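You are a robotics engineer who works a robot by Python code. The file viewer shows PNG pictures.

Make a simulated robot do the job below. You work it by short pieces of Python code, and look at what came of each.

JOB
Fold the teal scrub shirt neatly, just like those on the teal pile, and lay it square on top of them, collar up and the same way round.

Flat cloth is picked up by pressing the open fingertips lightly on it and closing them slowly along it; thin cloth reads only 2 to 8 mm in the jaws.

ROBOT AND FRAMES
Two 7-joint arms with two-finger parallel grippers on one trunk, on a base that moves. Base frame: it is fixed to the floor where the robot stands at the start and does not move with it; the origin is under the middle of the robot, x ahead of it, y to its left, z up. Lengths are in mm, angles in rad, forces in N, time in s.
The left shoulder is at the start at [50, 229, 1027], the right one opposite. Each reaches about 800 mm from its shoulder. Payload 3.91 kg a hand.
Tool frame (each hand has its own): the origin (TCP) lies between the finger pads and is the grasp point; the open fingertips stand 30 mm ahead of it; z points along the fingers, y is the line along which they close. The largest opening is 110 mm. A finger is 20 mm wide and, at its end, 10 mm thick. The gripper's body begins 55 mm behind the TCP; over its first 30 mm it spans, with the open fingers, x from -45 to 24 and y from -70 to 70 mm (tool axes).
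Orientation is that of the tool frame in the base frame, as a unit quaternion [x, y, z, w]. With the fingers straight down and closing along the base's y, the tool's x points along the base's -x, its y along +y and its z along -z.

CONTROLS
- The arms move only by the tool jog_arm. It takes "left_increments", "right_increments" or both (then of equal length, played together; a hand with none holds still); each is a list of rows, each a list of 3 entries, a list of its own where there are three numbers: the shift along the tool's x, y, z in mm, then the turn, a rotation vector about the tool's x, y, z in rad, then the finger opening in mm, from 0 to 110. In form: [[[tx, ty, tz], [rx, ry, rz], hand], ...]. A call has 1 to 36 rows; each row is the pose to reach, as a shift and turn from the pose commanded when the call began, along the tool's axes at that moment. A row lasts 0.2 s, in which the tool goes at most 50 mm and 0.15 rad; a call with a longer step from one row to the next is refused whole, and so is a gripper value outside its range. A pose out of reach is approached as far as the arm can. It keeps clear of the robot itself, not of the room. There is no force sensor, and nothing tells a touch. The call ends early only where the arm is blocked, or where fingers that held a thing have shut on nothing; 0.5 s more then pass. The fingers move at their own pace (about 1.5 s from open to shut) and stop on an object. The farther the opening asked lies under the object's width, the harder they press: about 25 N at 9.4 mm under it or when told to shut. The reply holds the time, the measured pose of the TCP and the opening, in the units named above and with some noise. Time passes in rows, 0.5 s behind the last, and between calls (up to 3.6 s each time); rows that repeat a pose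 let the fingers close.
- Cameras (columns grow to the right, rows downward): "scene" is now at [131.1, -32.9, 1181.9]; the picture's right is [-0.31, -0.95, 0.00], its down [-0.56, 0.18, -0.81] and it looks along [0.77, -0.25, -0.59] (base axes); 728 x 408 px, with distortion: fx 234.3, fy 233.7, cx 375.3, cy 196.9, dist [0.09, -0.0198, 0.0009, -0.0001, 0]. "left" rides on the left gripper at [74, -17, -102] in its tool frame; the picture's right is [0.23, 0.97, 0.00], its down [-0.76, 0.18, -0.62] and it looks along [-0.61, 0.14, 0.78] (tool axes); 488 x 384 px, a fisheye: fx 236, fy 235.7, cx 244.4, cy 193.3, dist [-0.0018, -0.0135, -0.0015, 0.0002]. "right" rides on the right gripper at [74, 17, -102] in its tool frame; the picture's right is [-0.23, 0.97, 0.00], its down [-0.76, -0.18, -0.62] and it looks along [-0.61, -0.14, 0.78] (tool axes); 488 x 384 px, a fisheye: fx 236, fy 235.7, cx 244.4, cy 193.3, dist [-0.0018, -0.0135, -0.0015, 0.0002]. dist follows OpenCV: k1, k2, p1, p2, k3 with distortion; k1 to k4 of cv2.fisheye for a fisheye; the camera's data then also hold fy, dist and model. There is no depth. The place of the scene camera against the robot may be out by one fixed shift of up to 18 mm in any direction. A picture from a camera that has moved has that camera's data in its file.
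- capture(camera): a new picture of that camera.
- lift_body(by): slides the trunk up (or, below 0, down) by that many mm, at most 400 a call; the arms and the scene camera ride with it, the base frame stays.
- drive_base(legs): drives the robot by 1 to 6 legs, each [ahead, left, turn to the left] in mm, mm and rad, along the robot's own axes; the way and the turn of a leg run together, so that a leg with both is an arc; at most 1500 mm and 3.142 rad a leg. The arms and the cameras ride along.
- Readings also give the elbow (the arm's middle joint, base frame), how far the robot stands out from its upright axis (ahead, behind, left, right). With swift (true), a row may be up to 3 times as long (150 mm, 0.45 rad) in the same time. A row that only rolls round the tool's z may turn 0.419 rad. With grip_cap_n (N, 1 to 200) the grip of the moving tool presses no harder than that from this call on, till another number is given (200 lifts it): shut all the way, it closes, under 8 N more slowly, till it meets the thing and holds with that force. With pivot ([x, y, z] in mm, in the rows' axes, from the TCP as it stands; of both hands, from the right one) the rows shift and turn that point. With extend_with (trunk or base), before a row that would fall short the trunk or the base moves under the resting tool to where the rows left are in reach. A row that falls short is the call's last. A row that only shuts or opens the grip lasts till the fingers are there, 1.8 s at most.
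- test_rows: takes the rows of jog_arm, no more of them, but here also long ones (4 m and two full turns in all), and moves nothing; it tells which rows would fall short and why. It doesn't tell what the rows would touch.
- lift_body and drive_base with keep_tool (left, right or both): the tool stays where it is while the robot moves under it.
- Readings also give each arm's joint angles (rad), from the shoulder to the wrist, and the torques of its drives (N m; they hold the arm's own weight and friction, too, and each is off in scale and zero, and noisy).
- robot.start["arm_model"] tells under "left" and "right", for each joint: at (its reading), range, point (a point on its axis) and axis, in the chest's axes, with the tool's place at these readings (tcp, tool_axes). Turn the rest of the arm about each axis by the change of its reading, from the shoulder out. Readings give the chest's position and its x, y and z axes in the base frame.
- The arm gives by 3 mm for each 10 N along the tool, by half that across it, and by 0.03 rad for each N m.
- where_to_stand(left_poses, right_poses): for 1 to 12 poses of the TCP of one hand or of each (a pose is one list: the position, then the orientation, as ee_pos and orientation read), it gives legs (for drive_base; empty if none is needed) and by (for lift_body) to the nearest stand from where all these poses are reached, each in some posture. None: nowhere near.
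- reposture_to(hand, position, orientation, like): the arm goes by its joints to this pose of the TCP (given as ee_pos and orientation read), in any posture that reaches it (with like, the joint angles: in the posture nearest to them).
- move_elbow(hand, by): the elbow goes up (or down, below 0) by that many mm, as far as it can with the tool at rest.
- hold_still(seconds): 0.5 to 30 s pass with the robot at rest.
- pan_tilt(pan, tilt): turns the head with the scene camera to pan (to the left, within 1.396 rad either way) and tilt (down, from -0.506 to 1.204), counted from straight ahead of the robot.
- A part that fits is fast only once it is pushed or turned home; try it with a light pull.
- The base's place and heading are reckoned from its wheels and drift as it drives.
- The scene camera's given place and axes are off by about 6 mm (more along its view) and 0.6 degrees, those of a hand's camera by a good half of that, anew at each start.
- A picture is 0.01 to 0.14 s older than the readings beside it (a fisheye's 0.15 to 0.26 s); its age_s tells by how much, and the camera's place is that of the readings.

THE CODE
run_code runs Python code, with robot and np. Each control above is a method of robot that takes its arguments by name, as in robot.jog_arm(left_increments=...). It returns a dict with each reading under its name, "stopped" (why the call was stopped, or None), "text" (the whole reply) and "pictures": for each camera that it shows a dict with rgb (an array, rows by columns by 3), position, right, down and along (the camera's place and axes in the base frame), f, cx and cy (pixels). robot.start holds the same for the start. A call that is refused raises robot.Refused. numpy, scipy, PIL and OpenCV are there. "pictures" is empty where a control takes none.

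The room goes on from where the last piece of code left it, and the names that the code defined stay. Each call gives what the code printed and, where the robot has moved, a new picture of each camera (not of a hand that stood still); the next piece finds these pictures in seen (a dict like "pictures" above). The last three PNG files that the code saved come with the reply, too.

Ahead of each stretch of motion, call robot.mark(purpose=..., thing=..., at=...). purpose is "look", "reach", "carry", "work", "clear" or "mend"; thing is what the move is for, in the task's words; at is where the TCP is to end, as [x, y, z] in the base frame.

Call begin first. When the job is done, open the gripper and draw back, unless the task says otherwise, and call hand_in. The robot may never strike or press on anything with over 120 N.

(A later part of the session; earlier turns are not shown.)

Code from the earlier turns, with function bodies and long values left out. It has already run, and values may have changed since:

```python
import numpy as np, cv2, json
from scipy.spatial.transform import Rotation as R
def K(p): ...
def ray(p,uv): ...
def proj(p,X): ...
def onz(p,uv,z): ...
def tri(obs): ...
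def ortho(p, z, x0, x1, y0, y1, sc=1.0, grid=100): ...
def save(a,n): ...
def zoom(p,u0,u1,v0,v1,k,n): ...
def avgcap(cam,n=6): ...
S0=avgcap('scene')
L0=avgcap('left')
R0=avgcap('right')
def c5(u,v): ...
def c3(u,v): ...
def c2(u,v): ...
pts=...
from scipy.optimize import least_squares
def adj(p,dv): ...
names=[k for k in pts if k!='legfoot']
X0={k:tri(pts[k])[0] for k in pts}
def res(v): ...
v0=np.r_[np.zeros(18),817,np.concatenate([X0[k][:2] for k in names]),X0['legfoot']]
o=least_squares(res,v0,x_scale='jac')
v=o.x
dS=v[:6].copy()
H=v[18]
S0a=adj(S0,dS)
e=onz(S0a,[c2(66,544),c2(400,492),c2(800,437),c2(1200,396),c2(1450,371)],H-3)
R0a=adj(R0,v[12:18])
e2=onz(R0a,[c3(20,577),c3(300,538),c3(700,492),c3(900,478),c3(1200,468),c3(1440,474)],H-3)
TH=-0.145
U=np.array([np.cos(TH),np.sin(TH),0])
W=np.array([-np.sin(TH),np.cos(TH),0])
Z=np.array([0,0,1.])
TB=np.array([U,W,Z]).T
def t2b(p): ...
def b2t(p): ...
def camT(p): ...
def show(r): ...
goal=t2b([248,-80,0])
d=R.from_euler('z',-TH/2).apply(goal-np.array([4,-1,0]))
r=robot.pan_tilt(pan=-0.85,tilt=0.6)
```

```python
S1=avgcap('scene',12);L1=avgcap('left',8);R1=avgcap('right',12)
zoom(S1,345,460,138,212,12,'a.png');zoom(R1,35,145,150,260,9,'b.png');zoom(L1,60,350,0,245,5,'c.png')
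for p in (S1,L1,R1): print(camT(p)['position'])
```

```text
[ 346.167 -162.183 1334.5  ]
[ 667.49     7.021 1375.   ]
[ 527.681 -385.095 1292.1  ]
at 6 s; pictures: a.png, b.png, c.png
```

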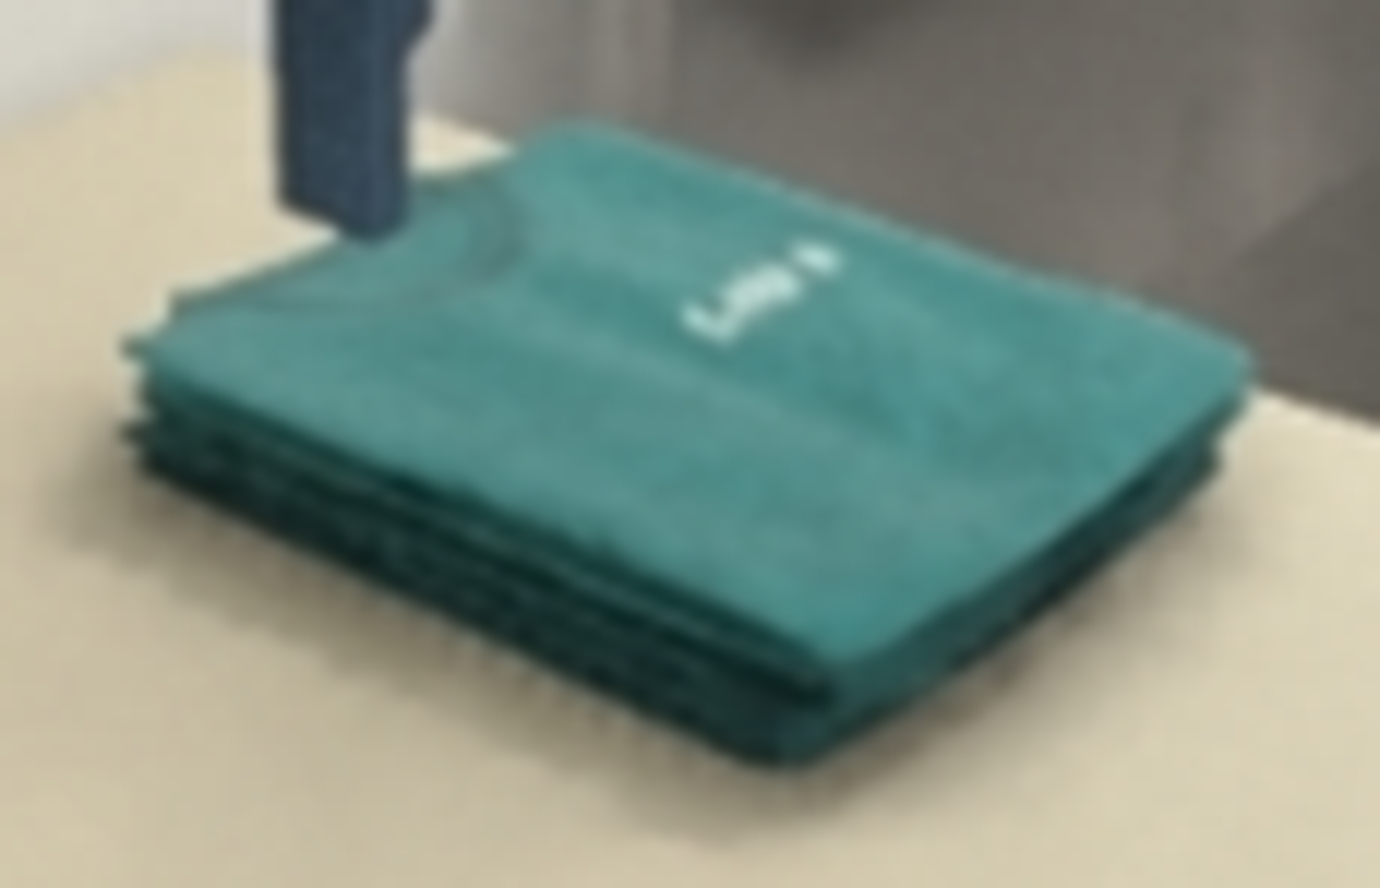

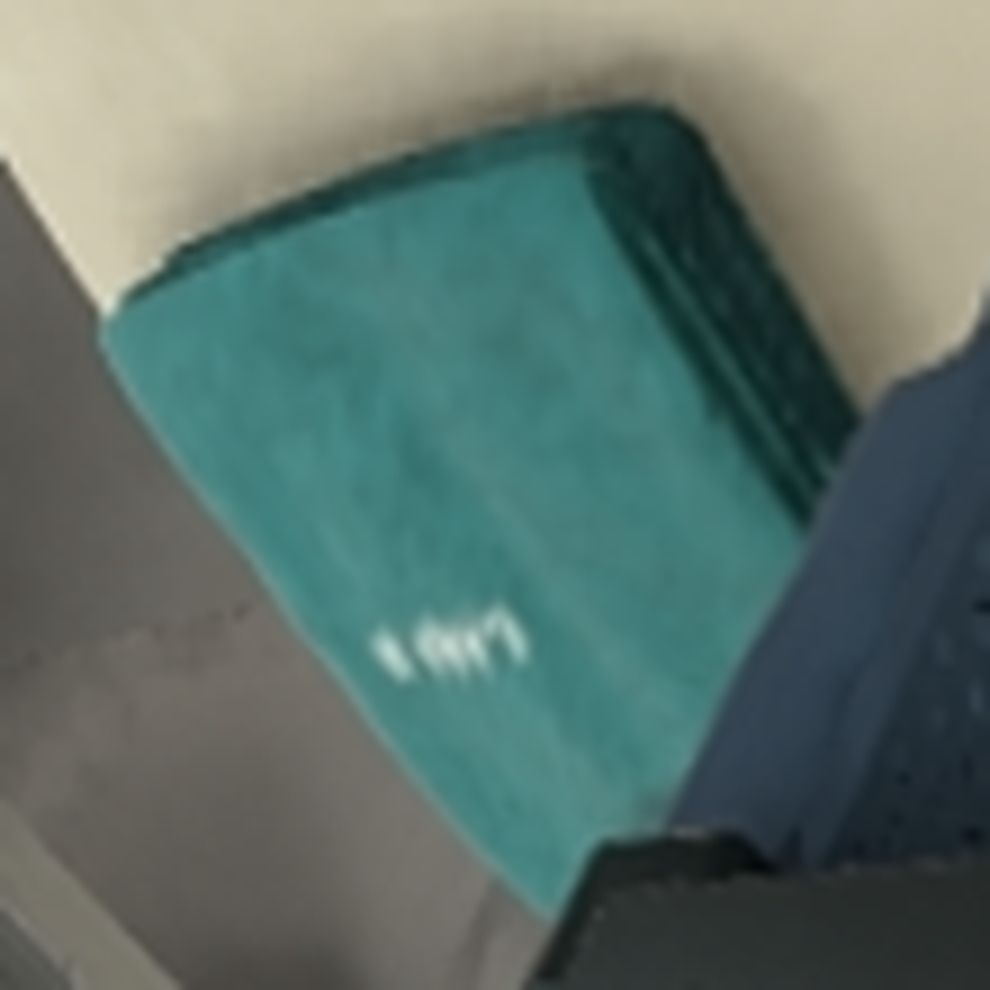

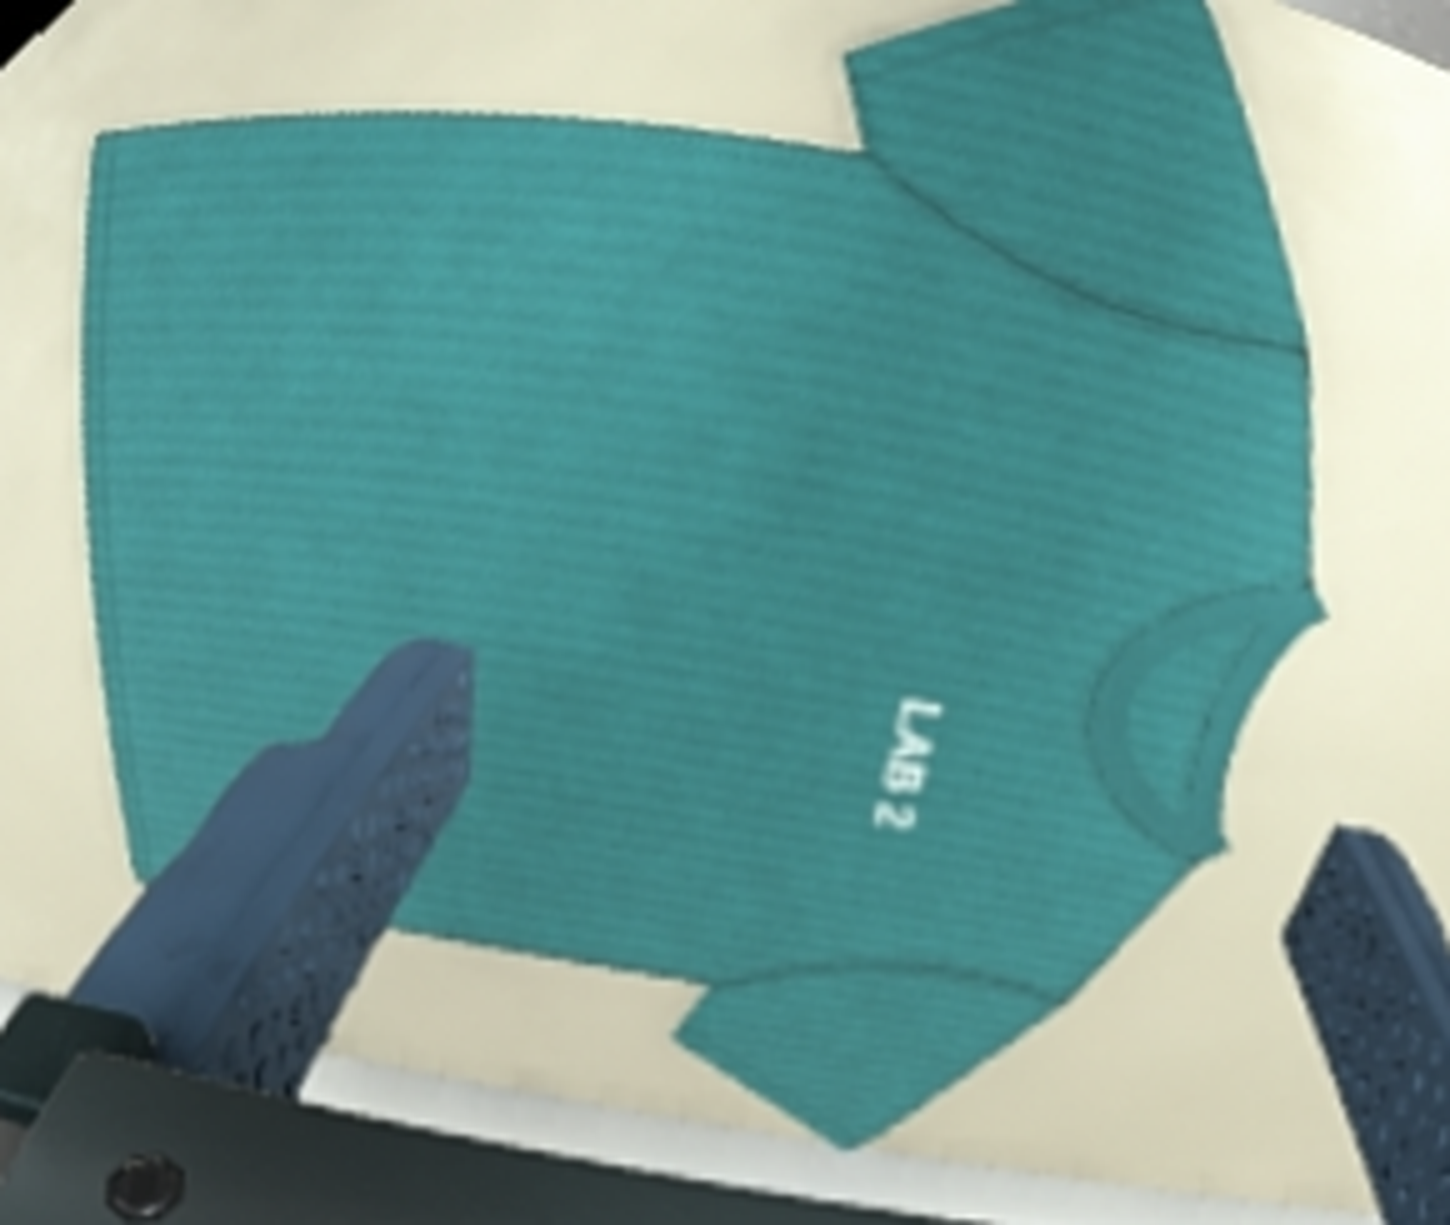

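```python
zoom(R1,220,480,20,240,5,'a.png');zoom(S1,0,364,190,408,4,'b.png')
save(ortho(camT(L1),814,480,1320,-520,380,1.3,50),'c.png')
```

```text
at 6 s; pictures: a.png, b.png, c.png
```

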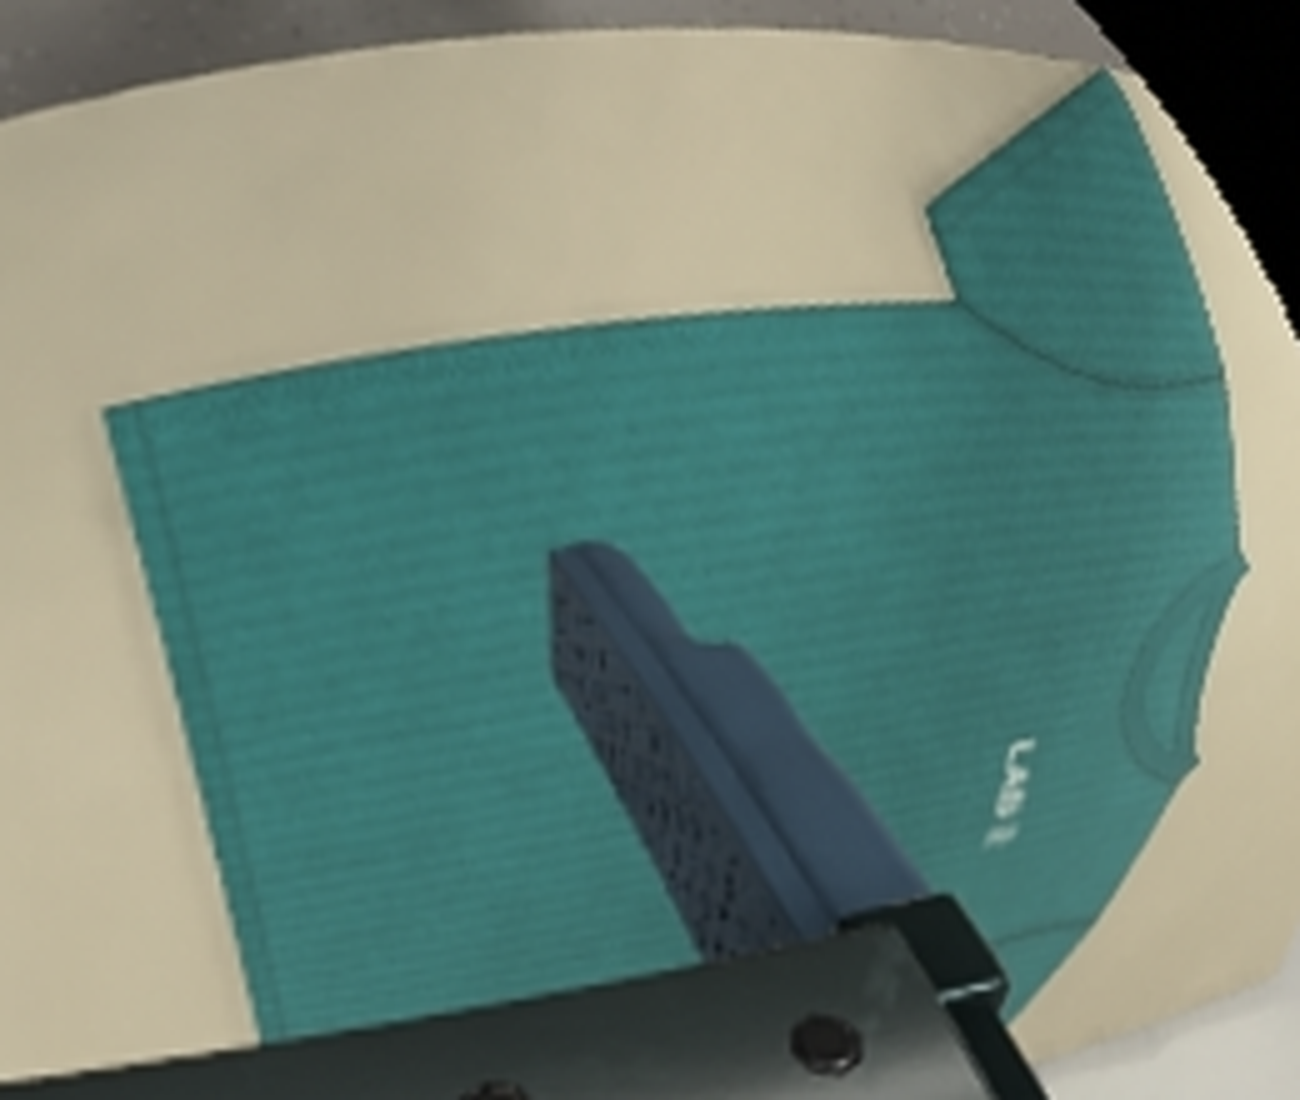

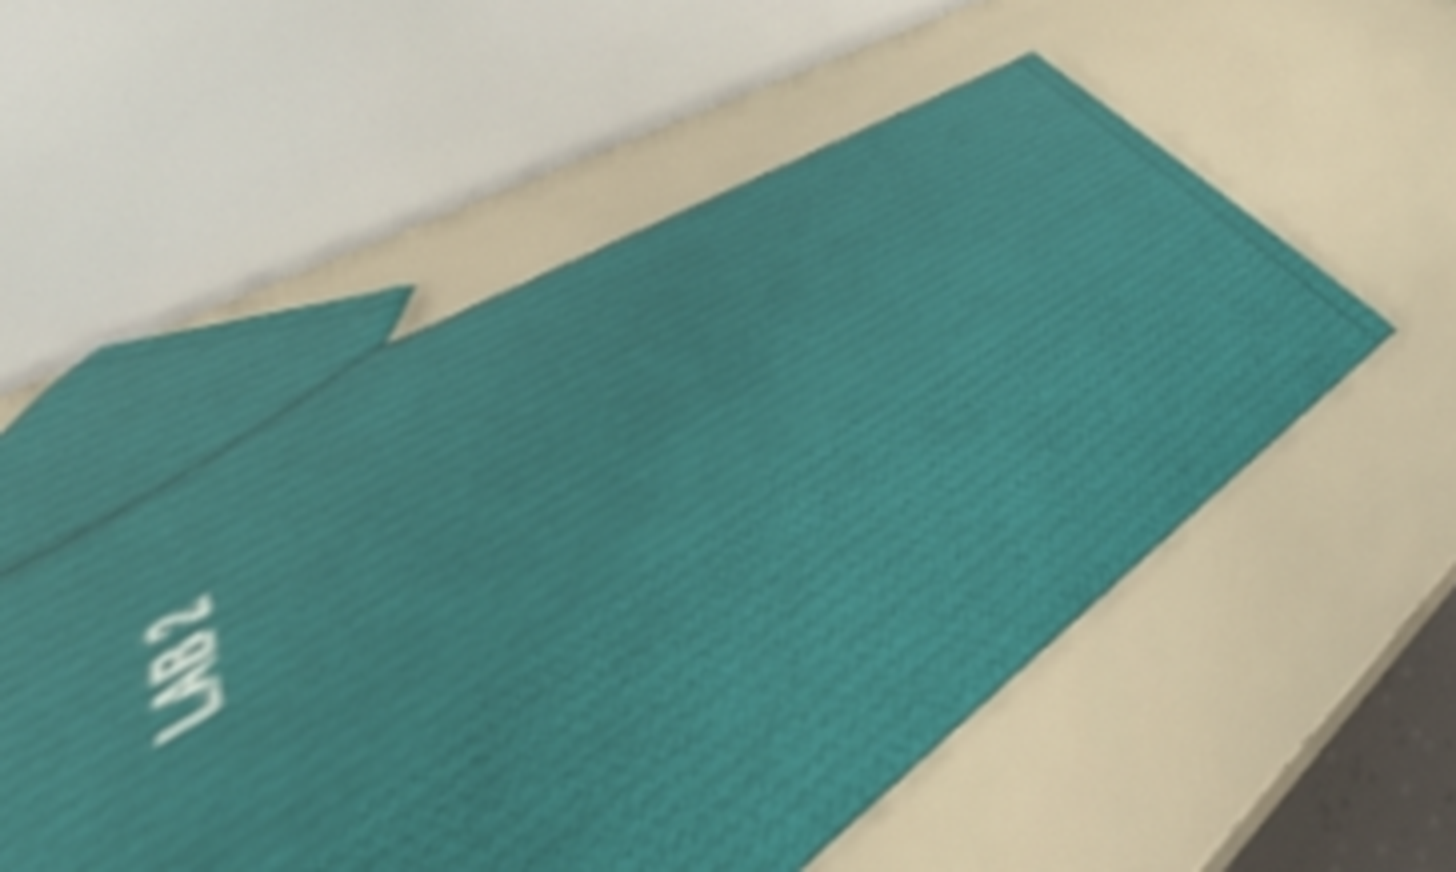

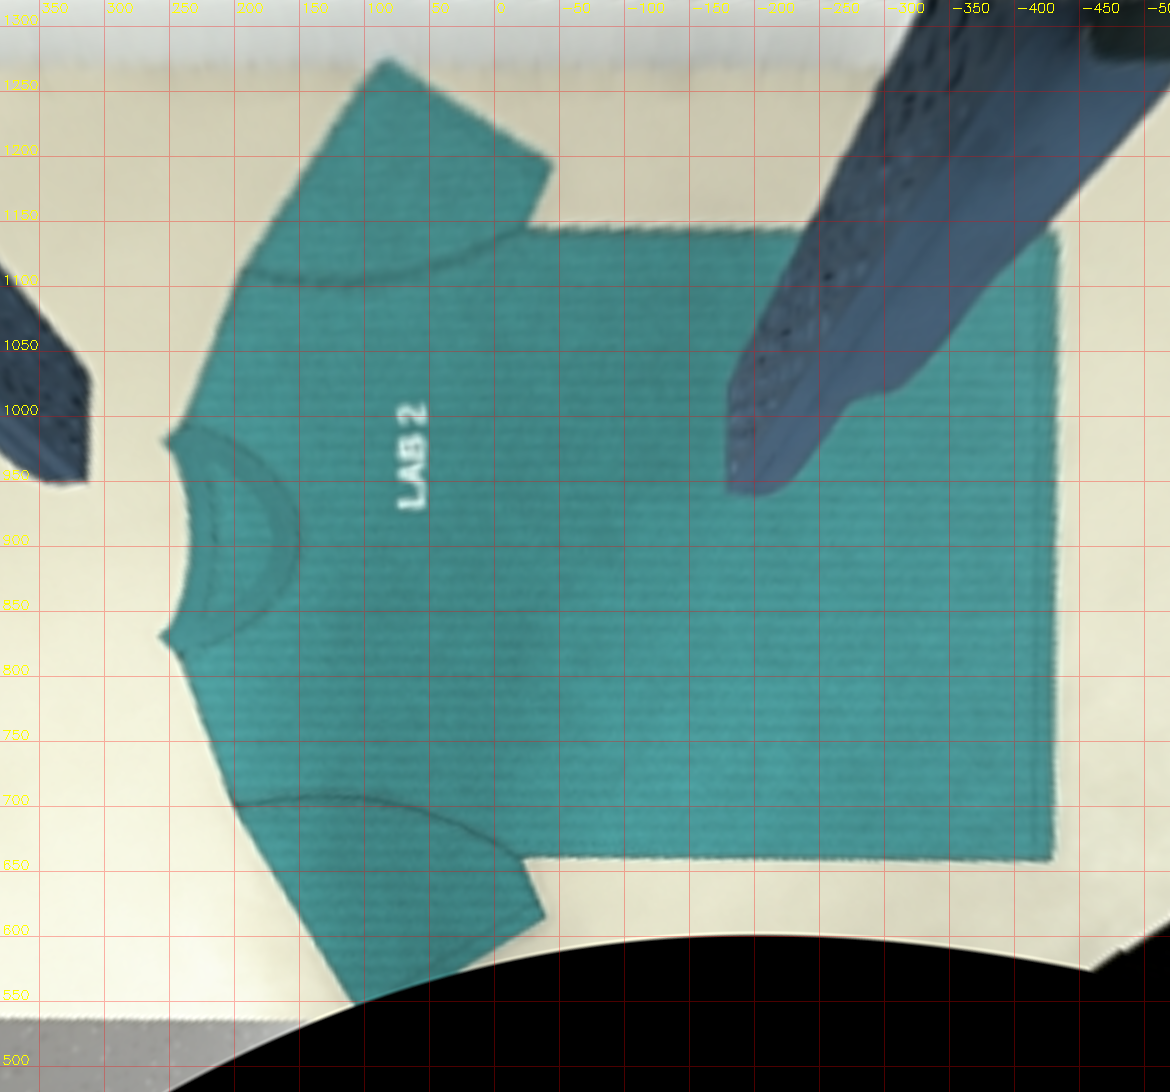

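```python
def zc(u0,v0,k): return lambda u,v: np.array([u0+u/k-0.5,v0+v/k-0.5])
l1=zc(60,0,5);r1=zc(220,20,5);s1=zc(0,190,4);sp=zc(345,138,12);rp=zc(35,150,9);sp0=zc(500,90,7);rp0=zc(0,215,10)
CAM={'S0':S0,'L0':L0,'R0':R0,'S1':S1,'L1':L1,'R1':R1}
obs={
'hemnear':dict(S0=c5(1298,383),L0=c3(21,313),R0=c3(537,667),L1=l1(97,134),R1=r1(103,410),S1=s1(1396,330)),
'armpit':dict(S0=c5(607,460),L0=c3(371,401),L1=l1(864,153),R1=r1(955,299)),
'shoulder':dict(S0=c5(176,463),L0=c3(657,535),R0=c3(1306,636),L1=l1(1308,352),R1=r1(1224,376)),
'neck':dict(S0=c5(122,349),L0=c3(678,672),L1=l1(1328,617),R1=r1(1250,568)),
'neckfar':dict(S0=c5(177,243),L1=l1(1231,851),R1=r1(1200,762)),
'hemfar':dict(S0=c5(1023,103),L0=c3(98,672),L1=l1(134,878),S1=s1(1033,51)),
'armpitfar':dict(S0=c5(572,135),L1=l1(708,986),S1=s1(388,344)),
'L':dict(S0=c5(472,250),L1=l1(903,700),R1=r1(1010,741),S1=s1(222,716)),
}
free={'cuffin':dict(S0=c5(642,508),L0=c3(356,336),L1=l1(845,54),R1=r1(926,209)),
'cuffout':dict(S0=c5(360,656),L0=c3(570,267),R0=c3(1284,472),R1=r1(1105,68)),
'cuffinfar':dict(S0=c5(588,111),L1=l1(672,1036),S1=s1(415,286)),
'cuffoutfar':dict(S0=c5(450,89),L1=l1(848,1150),S1=s1(104,347)),
'tablecorner':dict(S0=c2(66,544),L0=c3(1136,499),L1=np.array([433.5,66.5])),
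'pileNR':dict(S1=sp(1256,362),R1=rp(100,335),S0=sp0(1243,368),R0=rp0(168,258)),
'pileNL':dict(S1=sp(835,660),R1=rp(585,165),S0=sp0(662,420),R0=rp0(598,310)),
'pileL':dict(S1=sp(718,338),R1=rp(515,615),S0=sp0(680,266),R0=rp0(572,570)),
'pile2':dict(S1=sp(820,258),R1=rp(392,652),S0=sp0(805,238),R0=rp0(465,563)),
'pileFR':dict(S1=sp(580,118),S0=sp0(610,150),R0=rp0(635,765)),
'pileFL':dict(S1=sp(150,362),S0=sp0(200,205)),
}
def corr(p,kind,cal,hd=None):
    # cal: shift(3), rot(3) ; rot in camera axes; shift in camera axes (hands) or robot axes (scene)
    q=dict(p);M=np.array([p['right'],p['down'],p['along']])
    q['right'],q['down'],q['along']=R.from_rotvec(cal[3:6]).as_matrix().T@M
    if kind=='S': q['position']=p['position']+R.from_euler('z',hd).apply(cal[:3])
    else: q['position']=p['position']+cal[:3]@M
    return q
def mv(p,o):
    q=dict(p);Rz=R.from_euler('z',o[2])
    for k in('right','down','along'):q[k]=Rz.apply(p[k])
    q['position']=Rz.apply(p['position'])+[o[0],o[1],0];return q
def cams(v):
    cal={'S':v[0:6],'L':v[6:12],'R':v[12:18]};out={}
    for k,p in CAM.items():
        q=corr(p,k[0],cal[k[0]],0.0 if k[1]=='0' else -0.15)
        if k[1]=='0': q=mv(q,v[18:21])
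        out[k]=camT(q)
    return out
n1=list(obs);n2=list(free)
def res(v):
    C=cams(v);h=v[21];r=[]
    for i,k in enumerate(n1):
        X=[v[22+2*i],v[23+2*i],h]
        for c,uv in obs[k].items(): r+=list((proj(C[c],X)[0]-uv)/0.5)
    b=22+2*len(n1)
    for i,k in enumerate(n2):
        X=v[b+3*i:b+3*i+3]
        for c,uv in free[k].items(): r+=list((proj(C[c],X)[0]-uv)/(1.0 if 'pile' in k else 0.6))
    r+=list(v[0:3]/10)+list(v[3:6]/0.007)+list(v[6:9]/3)+list(v[9:12]/0.005)+list(v[12:15]/3)+list(v[15:18]/0.005)+list(v[18:21]/[5,5,0.006])
    return np.array(r)
C=cams(np.zeros(21))
v0=np.r_[np.zeros(21),815,np.concatenate([tri([(C[c],uv) for c,uv in obs[k].items()])[0][:2] for k in n1]),np.concatenate([tri([(C[c],uv) for c,uv in free[k].items()])[0] for k in n2])]
o=least_squares(res,v0,x_scale='jac',loss='soft_l1');v=o.x
print(v[:6],v[6:12],v[12:18],v[18:21],'h',v[21],o.cost,len(o.fun), 'sd h',np.sqrt(np.linalg.inv(o.jac.T@o.jac)[21,21]))
for i,k in enumerate(n1): print(k,v[22+2*i:24+2*i].round())
b=22+2*len(n1)
for i,k in enumerate(n2): print(k,v[b+3*i:b+3*i+3].round())
CAL={'scene':v[0:6].copy(),'left':v[6:12].copy(),'right':v[12:18].copy()}
C=cams(v)
zp=v[b+3*n2.index('pileL')+2]
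save(np.hstack([ortho(C[c],zp,620,1120,-1150,-700,1.4,50) for c in('S1','R1')]),'a.png')
```

```text
[-7.917 -9.917  5.95  -0.013  0.002  0.008] [ 1.938  2.815  2.793 -0.002  0.006 -0.002] [-2.842 -1.125 -0.705  0.001 -0.012 -0.005] [ 2.72   4.509 -0.006] h 799.7606690132695 21.49705511677663 163 sd h 4.379261193918818
hemnear [ 664. -433.]
armpit [664. -17.]
shoulder [705. 211.]
neck [837. 270.]
neckfar [992. 270.]
hemfar [1157. -436.]
armpitfar [1162.  -20.]
L [939.  62.]
cuffin [618. -35. 801.]
cuffout [534.  99. 801.]
cuffinfar [1210.  -39.  801.]
cuffoutfar [1296.   91.  799.]
tablecorner [538. 550. 798.]
pileNR [  699. -1092.   843.]
pileNL [ 708. -821.  841.]
pileL [ 858. -977.  844.]
pile2 [  859. -1045.   851.]
pileFR [ 1017. -1092.   848.]
pileFL [1013. -829.  841.]
at 6 s; pictures: a.png
```

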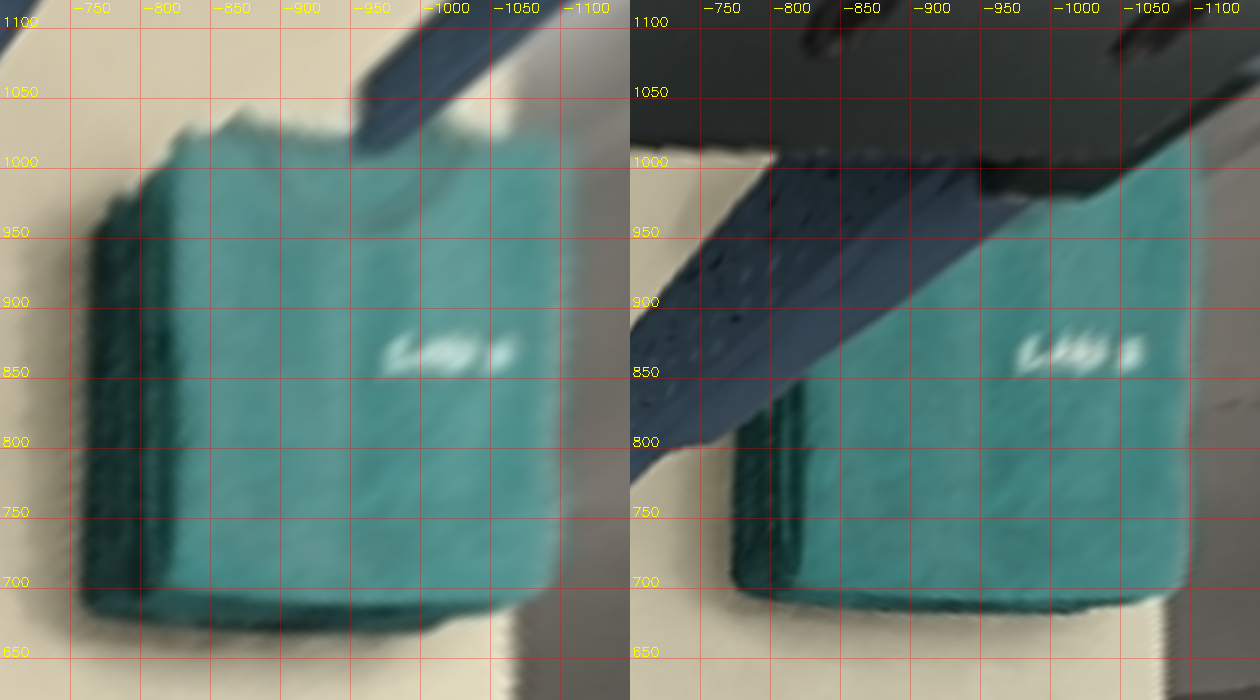

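```python
from scipy.spatial.transform import Slerp
from scipy.interpolate import CubicSpline, PchipInterpolator
def state(n=6):
    rs=[robot.capture(camera='scene') for _ in range(n)]
    o=dict(rs[-1])
    for k in o:
        if k.endswith(('ee_pos','torques','angles','gripper_width','chest position')): o[k]=np.mean([np.array(r[k],float) for r in rs],0)
    for h in('left','right'): o[h+'_orientation']=R.from_quat([r[h+'_orientation'] for r in rs]).mean().as_quat()
    return o
RT=R.from_matrix(TB)
def pose(r,h): return b2t(r[h+'_ee_pos']), RT.inv()*R.from_quat(r[h+'_orientation'])
CMD={}
def sync():
    r=state()
    for h in('left','right'):
        p,q=pose(r,h);CMD[h]=[p,q,CMD[h][2] if h in CMD else 110.]
    return r
def ori(yaw,fwd=0,side=0):
    # fingers down, turned by yaw about the vertical; then fingers leaned ahead (+u) by fwd, and to the left (+w) by side
    return R.from_euler('y',-fwd)*R.from_euler('x',side)*R.from_euler('z',yaw)*R.from_quat([0,1,0,0])
def rows_of(h,path):
    p0,q0,_=CMD[h]
    return [[q0.inv().apply(p-p0).round(2).tolist(),(q0.inv()*q).as_rotvec().round(4).tolist(),float(round(g,1))] for p,q,g in path]
def ease(n):
    t=np.arange(1,n+1)/n
    return 0.5*(t*t*(3-2*t))+0.5*t
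def seg(a,b,n,via=None,e=True):
    s=ease(n) if e else np.arange(1,n+1)/n
    P=np.array([a[0]]+(list(via) if via is not None else [])+[b[0]],float)
    d=np.r_[0,np.cumsum(np.maximum(np.linalg.norm(np.diff(P,axis=0),axis=1),1e-6))];d/=d[-1]
    f=PchipInterpolator(d,P) 
    sl=Slerp([0,1],R.concatenate([a[1],b[1]]))
    return [[f(t),sl(min(t,1.)),a[2]+(b[2]-a[2])*t] for t in s]
def args(L,Rr):
    a={}
    if L: a['left_increments']=rows_of('left',L)
    if Rr: a['right_increments']=rows_of('right',Rr)
    return a
def test(L=None,Rr=None):
    r=robot.test_rows(**args(L,Rr));print(r['text'][:900]);return r
def play(L=None,Rr=None,**k):
    r=robot.jog_arm(**args(L,Rr),**k)
    if r['stopped'] is None:
        if L: CMD['left']=list(L[-1])
        if Rr: CMD['right']=list(Rr[-1])
    else: print('STOPPED',r['text'][:700])
    show(r);return r
def cc(p,cam,r=None):
    hd=(r or LAST)['robot x, y, heading'][2]
    return camT(corr(p,'S' if cam=='scene' else 'H',CAL[cam],hd))
LAST=sync()
print(LAST['text'])
qL=ori(np.pi/2);qR=ori(-np.pi/2)
print(qL.as_matrix().round(2),qR.as_matrix().round(2))
L=seg(CMD['left'],[np.array([772,205,900.]),qL,66],16);Rr=seg(CMD['right'],[np.array([772,-416,900.]),qR,66],16)
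test(L,Rr)
L2=L+seg(L[-1],[np.array([772,205,828.]),qL,66],3)+seg([np.array([772,205,828.]),qL,0],[np.array([850,205,1110.]),qL,0],7)+seg([np.array([850,205,1110.]),qL,0],[np.array([590,205,835.]),ori(np.pi/2,0.6),0],10)
R2=Rr+seg(Rr[-1],[np.array([772,-416,828.]),qR,66],3)+seg([np.array([772,-416,828.]),qR,0],[np.array([850,-416,1110.]),qR,0],7)+seg([np.array([850,-416,1110.]),qR,0],[np.array([590,-416,835.]),ori(-np.pi/2,0.6),0],10)
test(L2,R2)
```

```text
Traceback (most recent call last):
  File "code10", line 52, in <module>
    LAST=sync()
  File "code10", line 15, in sync
    r=state()
  File "code10", line 9, in state
    for h in('left','right'): o[h+'_orientation']=R.from_quat([r[h+'_orientation'] for r in rs]).mean().as_quat()
                                                               ~^^^^^^^^^^^^^^^^^^
KeyError: 'left_orientation'
at 6 s; pictures: none, as the robot has not moved
```

```python
c=robot.capture(camera='scene');print(c.keys(),c['text'])
print(r['text'])
print(seen.keys())
```

```text
dict_keys(['stopped', 'text', 'taken', 'pictures']) taken
time: 5.5
left_ee_pos: [738.1, -85.1, 1273.3]
left_orientation: [0.08, 0.997, 0.001, 0.0]
left_gripper_width: 110.0
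left_joint angles: [2.442, 0.211, -2.176, 1.079, -0.679, 1.719, -2.485]
left_joint torques: [13.67, -0.17, 4.01, -3.57, -0.07, 0.04, 0.09]
left_elbow: [527.1, 121.1, 1404.1]
right_ee_pos: [537.9, -485.1, 1190.7]
right_orientation: [0.076, 0.997, 0.002, 0.004]
right_gripper_width: 110.0
right_joint angles: [-0.188, 2.183, 0.541, 1.93, -0.902, 1.599, -2.541]
right_joint torques: [6.31, 7.06, 4.56, -3.42, 0.0, 0.01, 0.07]
right_elbow: [260.2, -602.3, 1357.0]
trunk travel left (down, up): [-397.0, 106.0]
robot x, y, heading: [234.1, -113.6, -0.15]
stands out: [540.0, 300.0, 360.0, 550.0]
chest position: [231.9, -114.9, 1177.0]
chest axes: [[0.9884, -0.1522, 0.0], [0.1522, 0.9884, 0.0], [0.0, 0.0, 1.0]]
head pan, tilt: [-0.85, 0.602]
dict_keys(['scene', 'right', 'left'])
at 6 s; pictures: none, as the robot has not moved
```

```python
def sync(r,hands=('left','right')):
    for h in hands:
        p,q=pose(r,h);CMD[h]=[p,q,CMD[h][2] if h in CMD else 110.]
LAST=r;sync(r)
def play(L=None,Rr=None,**k):
    global LAST
    r=robot.jog_arm(**args(L,Rr),**k);LAST=r
    if r['stopped'] is None:
        if L: CMD['left']=list(L[-1])
        if Rr: CMD['right']=list(Rr[-1])
    else: print('STOPPED',r['text'][:700])
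    show(r);return r
qL=ori(np.pi/2);qR=ori(-np.pi/2)
print(qL.as_matrix().round(2),qR.as_matrix().round(2))
L=seg(CMD['left'],[np.array([772,205,900.]),qL,66],16);Rr=seg(CMD['right'],[np.array([772,-416,900.]),qR,66],16)
test(L,Rr)
L2=L+seg(L[-1],[np.array([772,205,828.]),qL,66],3)+seg([np.array([772,205,828.]),qL,0],[np.array([850,205,1110.]),qL,0],7)+seg([np.array([850,205,1110.]),qL,0],[np.array([590,205,835.]),ori(np.pi/2,0.6),0],10)
R2=Rr+seg(Rr[-1],[np.array([772,-416,828.]),qR,66],3)+seg([np.array([772,-416,828.]),qR,0],[np.array([850,-416,1110.]),qR,0],7)+seg([np.array([850,-416,1110.]),qR,0],[np.array([590,-416,835.]),ori(-np.pi/2,0.6),0],10)
t=test(L2,R2);print(t.keys())
C=cams(v)
save(ortho(C['L1'],800,480,1320,-520,380,1.3,50),'c.png')
```

```text
[[-0. -1.  0.]
 [-1.  0.  0.]
 [-0.  0. -1.]] [[-0.  1.  0.]
 [ 1.  0.  0.]
 [ 0.  0. -1.]]
every row is in reach
left hand would fall short: row 36 (row 36: joint 5 at its end (1 is at the shoulder); short by 11.0 mm and 0.017 rad; another posture of the arm reaches the last pose; with extend_with the robot looks for a place from which the rows are in reach)
right hand would fall short: row 17, 18, 19, 20, 21, 26, 36 (row 17: joint 1, 2 at its end (1 is at the shoulder); short by 11.0 mm and 0.0 rad; another posture of the arm reaches the last pose; with extend_with the robot looks for a place from which the rows are in reach)
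dict_keys(['stopped', 'text', 'left hand would fall short', 'right hand would fall short', 'pictures'])
at 6 s; pictures: scene, c.png
```

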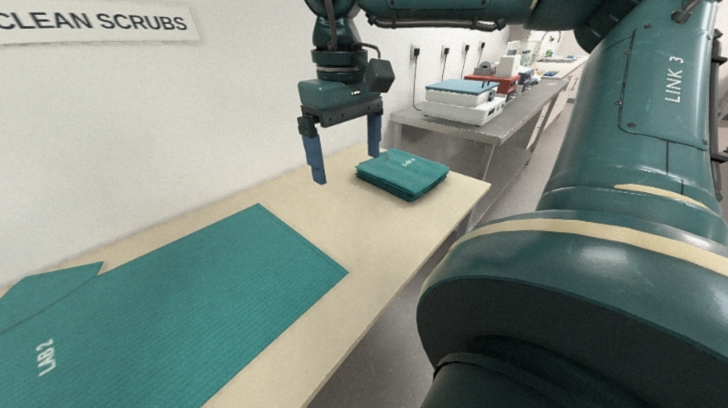

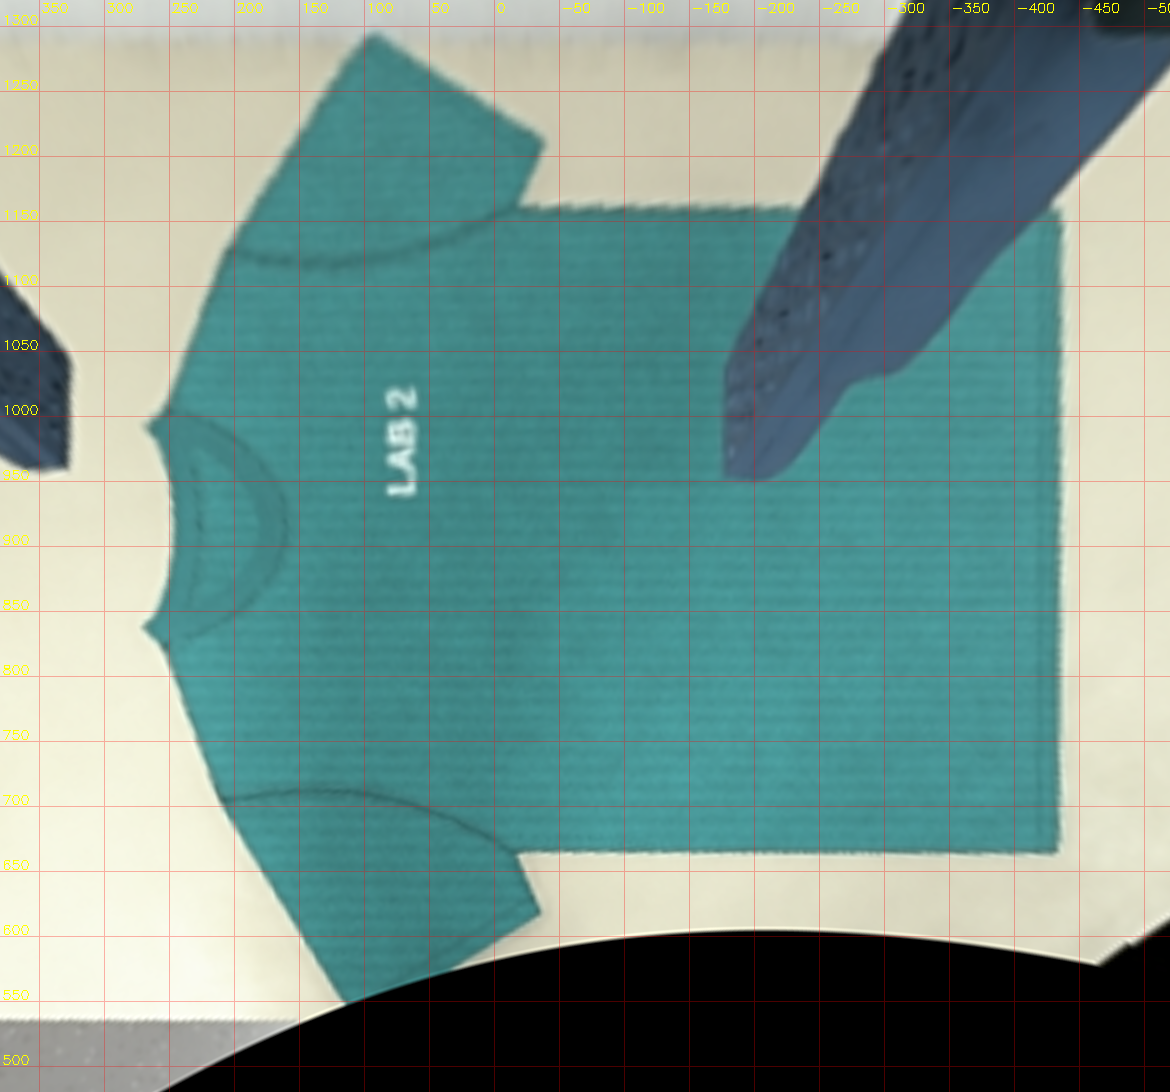

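```python
AM=robot.start['arm_model']
def rotm(a,t):
    a=np.array(a,float);a/=np.linalg.norm(a);Kx=np.array([[0,-a[2],a[1]],[a[2],0,-a[0]],[-a[1],a[0],0]])
    return np.eye(3)+np.sin(t)*Kx+(1-np.cos(t))*Kx@Kx
def fk(h,q):
    m=AM[h];Rm=np.eye(3);t=np.zeros(3);P=[];A=[]
    for i in range(7):
        p=np.array(m['point'][i]);a=np.array(m['axis'][i])
        P.append(Rm@p+t);A.append(Rm@a)
        Ri=rotm(a,q[i]-m['at'][i]);t=t+Rm@(p-Ri@p);Rm=Rm@Ri
    return Rm@np.array(m['tcp'])+t,Rm@np.array(m['tool_axes']).T,np.array(P),np.array(A)
def jac(h,q):
    p,Rm,P,A=fk(h,q);return np.vstack([np.cross(A,p-P).T,A.T]),p,Rm,P
def ik(h,p,Rt,q0,n=80,center=0.0):
    rg=np.array(AM[h]['range']);q=np.array(q0,float);mid=rg.mean(1);half=(rg[:,1]-rg[:,0])/2
    for i in range(n):
        J,pp,Rm,P=jac(h,q);e=np.r_[(p-pp)/300,R.from_matrix(Rt@Rm.T).as_rotvec()];J=J.copy();J[:3]/=300
        Jp=J.T@np.linalg.inv(J@J.T+1e-3*np.eye(6));dq=Jp@e
        if center and i<n-10:
            x=(q-mid)/half;dq+=(np.eye(7)-np.linalg.pinv(J)@J)@(-center*x**7)
        dq*=min(1,0.3/max(abs(dq).max(),1e-9));q=np.clip(q+dq,rg[:,0],rg[:,1])
        if not center and np.linalg.norm(e)<1e-4:break
    pp,Rm,P,A=fk(h,q);err=np.linalg.norm(np.r_[(p-pp),300*R.from_matrix(Rt@Rm.T).as_rotvec()])
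    return q,err,np.minimum(q-rg[:,0],rg[:,1]-q).min(),P[3]
for h in('left','right'):
    p,Rm,_,_=fk(h,LAST[h+'_joint angles']);print(p+[246,-80,1177],CMD[h][0])
rng=np.random.default_rng(0)
def sols(h,p,q,ch,n=25):
    rg=np.array(AM[h]['range']);out=[]
    for i in range(n):
        s,e,m,el=ik(h,np.array(p,float)-ch,q.as_matrix(),rng.uniform(rg[:,0],rg[:,1]),60,0.3)
        if e<1 and not any(abs(s-o[0]).max()<0.6 for o in out): out.append((s,m,el+ch))
    return sorted(out,key=lambda o:-o[1])
for zc_ in(1177,1050):
  ch=np.array([246,-80,zc_])
  for h,p,q in(('left',[772,205,828],qL),('right',[772,-416,828],qR)):
    print(zc_,h)
    for s,m,el in sols(h,p,q,ch)[:6]: print('  ',s.round(2),round(m,2),el.round())
```

```text
[ 741.555   26.409 1273.669] [ 742.651   22.443 1273.3  ]
[ 604.947 -399.04  1191.224] [ 602.349 -402.287 1190.7  ]
1177 left
   [ 1.41  0.75 -1.84  1.33 -1.6   1.17 -0.97] 0.72 [ 533.  345. 1134.]
   [ 1.26  0.76 -1.59  1.33  1.4  -1.29  2.16] 0.72 [ 522.  349. 1104.]
   [ 0.79 -0.36  0.76  1.33  2.39  1.75 -2.15] 0.04 [516.  52. 980.]
   [ 1.66 -0.4   2.29  1.33  1.28  0.94 -2.37] 0.0 [ 587.   42. 1190.]
1177 right
   [ 1.11  0.83 -1.33  1.28 -1.84  1.38 -1.13] 0.63 [ 498. -524. 1081.]
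   [ 1.07  0.82 -1.26  1.28  1.27 -1.41  2.  ] 0.6 [ 496. -523. 1073.]
   [ 0.65  0.5  -0.35  1.28  0.61 -1.79  1.73] 0.22 [ 477. -450.  968.]
   [ 0.78 -0.22  0.73  1.28 -0.64 -1.78  0.96] 0.19 [ 522. -256.  971.]
   [ 0.91 -0.32  0.99  1.28  2.26  1.67 -2.31] 0.08 [ 539. -226. 1002.]
   [ 1.58 -0.33  2.14  1.28  1.38  1.03 -2.47] 0.07 [ 595. -225. 1168.]
1050 left
   [ 1.61  0.83 -1.74  1.46 -1.53  1.44 -0.94] 0.57 [ 520.  364. 1056.]
   [ 1.58  0.83 -1.69  1.46  1.59 -1.46  2.2 ] 0.55 [ 519.  365. 1050.]
   [-1.1   2.5   0.68  1.46  2.07 -1.07  2.1 ] 0.05 [ 531.  324. 1153.]
1050 right
   [ 1.55  0.92 -1.64  1.42 -1.57  1.49 -1.07] 0.52 [ 501. -543. 1044.]
   [-1.05  2.46  0.57  1.42 -1.    1.05 -1.2 ] 0.1 [ 519. -497. 1158.]
   [ 1.93 -0.33  2.25  1.42  1.1   1.11 -2.42] 0.07 [ 579. -222. 1143.]
   [ 1.86 -0.38  2.13  1.42 -1.93 -1.19  0.68] 0.02 [ 581. -210. 1124.]
   [ 1.18 -0.4   1.06  1.42 -1.14 -1.84  0.7 ] 0.0 [ 570. -205.  947.]
at 6 s; pictures: none, as the robot has not moved
```

```python
def bq(q): return (RT*q).as_quat().tolist()
def mark(purpose,thing,p): robot.mark(purpose=purpose,thing=thing,at=t2b(p).round().tolist())
ch=np.array([246,-80,1177.])
pr=np.array([774,-416,960.])
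s,e,m,el=ik('right',pr-ch,qR.as_matrix(),[1.4,0.8,-1.6,1.3,-1.7,1.3,-1.1]);print(s,e,m,el+ch)
q0=np.array(LAST['right_joint angles'])
for t in np.linspace(0,1,6): print((fk('right',q0+(s-q0)*t)[0]+ch).round())
mark('reach','teal scrub shirt',[774,-416,828])
r=robot.pan_tilt(pan=0.0,tilt=0.9)
S2=avgcap('scene',8)
r=robot.reposture_to(hand='right',position=t2b(pr).tolist(),orientation=bq(qR),like=s.tolist());LAST=r;show(r);sync(r)
R2=avgcap('right',6)
save(S2['rgb'],'a.png')
```

```text
[ 1.515  0.911 -1.571  1.41  -1.598  1.521 -1.072] 3.2645090451956794e-06 0.4856368064405585 [ 501.373 -541.791 1165.295]
[ 605. -399. 1191.]
[ 608. -505. 1160.]
[ 622. -548. 1083.]
[ 663. -522. 1004.]
[ 717. -461.  959.]
[ 774. -416.  960.]
stopped None t 11.0 base [234.1, -113.6, -0.15] chest [231.8, -114.9, 1176.1] out [600.0, 300.0, 350.0, 520.0]
left [ 742.6   22.4 1273.5] z [-0.  0. -1.] y [0.02 1.   0.  ] w 110.0 q [ 2.44  0.21 -2.18  1.08 -0.68  1.72 -2.49] el [ 504.  195. 1404.]
right [ 773.8 -415.7  960.2] z [ 0.  0. -1.] y [ 1. -0.  0.] w 110.0 q [ 1.5   0.9  -1.55  1.4  -1.61  1.53 -1.07] el [ 500. -541. 1162.]
at 11 s; pictures: scene, right, a.png
```

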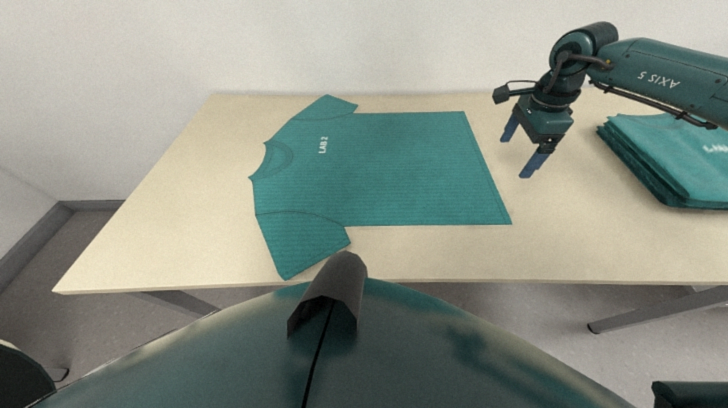

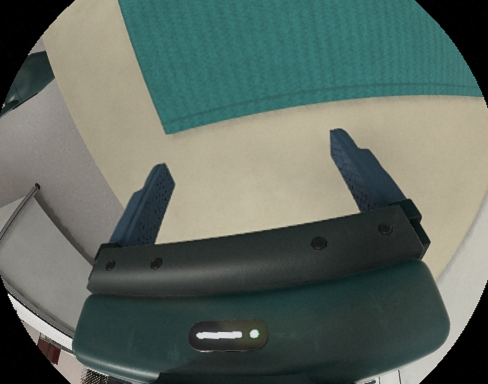

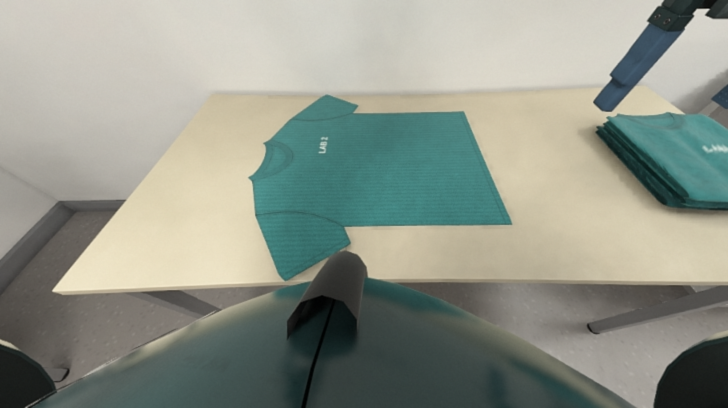

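```python
L=seg(CMD['left'],[np.array([774,203,882.]),qL,68],15,via=[[765,170,1020]])
Rr=[CMD['right']]*7+seg(CMD['right'],[np.array([774,-416,882.]),qR,68],8)
t=test(L,Rr)
if 'every row' in t['text']:
    mark('reach','teal scrub shirt',[774,203,882])
    r=play(L,Rr)
    L3=avgcap('left',8);R3=avgcap('right',8);S3=avgcap('scene',8)
    zoom(L3,0,488,0,260,3,'a.png');zoom(R3,0,488,0,260,3,'b.png');zoom(S3,150,600,60,300,3,'c.png')
    print(r['left_joint torques'],r['right_joint torques'])
```

```text
every row is in reach
stopped None t 14.3 base [234.1, -113.6, -0.15] chest [232.2, -115.0, 1177.7] out [580.0, 300.0, 500.0, 510.0]
left [773.7 203.1 882. ] z [-0.01 -0.   -1.  ] y [-1.    0.    0.01] w 68.0 q [ 1.72  0.73 -2.17  1.4  -1.35  1.11 -0.97] el [ 542.  340. 1203.]
right [ 774.2 -416.1  882.2] z [ 0. -0. -1.] y [ 1. -0.  0.] w 67.6 q [ 1.37  0.86 -1.59  1.34 -1.66  1.37 -1.09] el [ 505. -534. 1133.]
[13.99, -1.55, 5.62, -1.42, -0.29, -0.05, 0.1] [11.81, 1.18, 5.95, 0.24, -0.07, -0.13, -0.05]
at 14 s; pictures: scene, right, left, a.png, b.png, c.png
```

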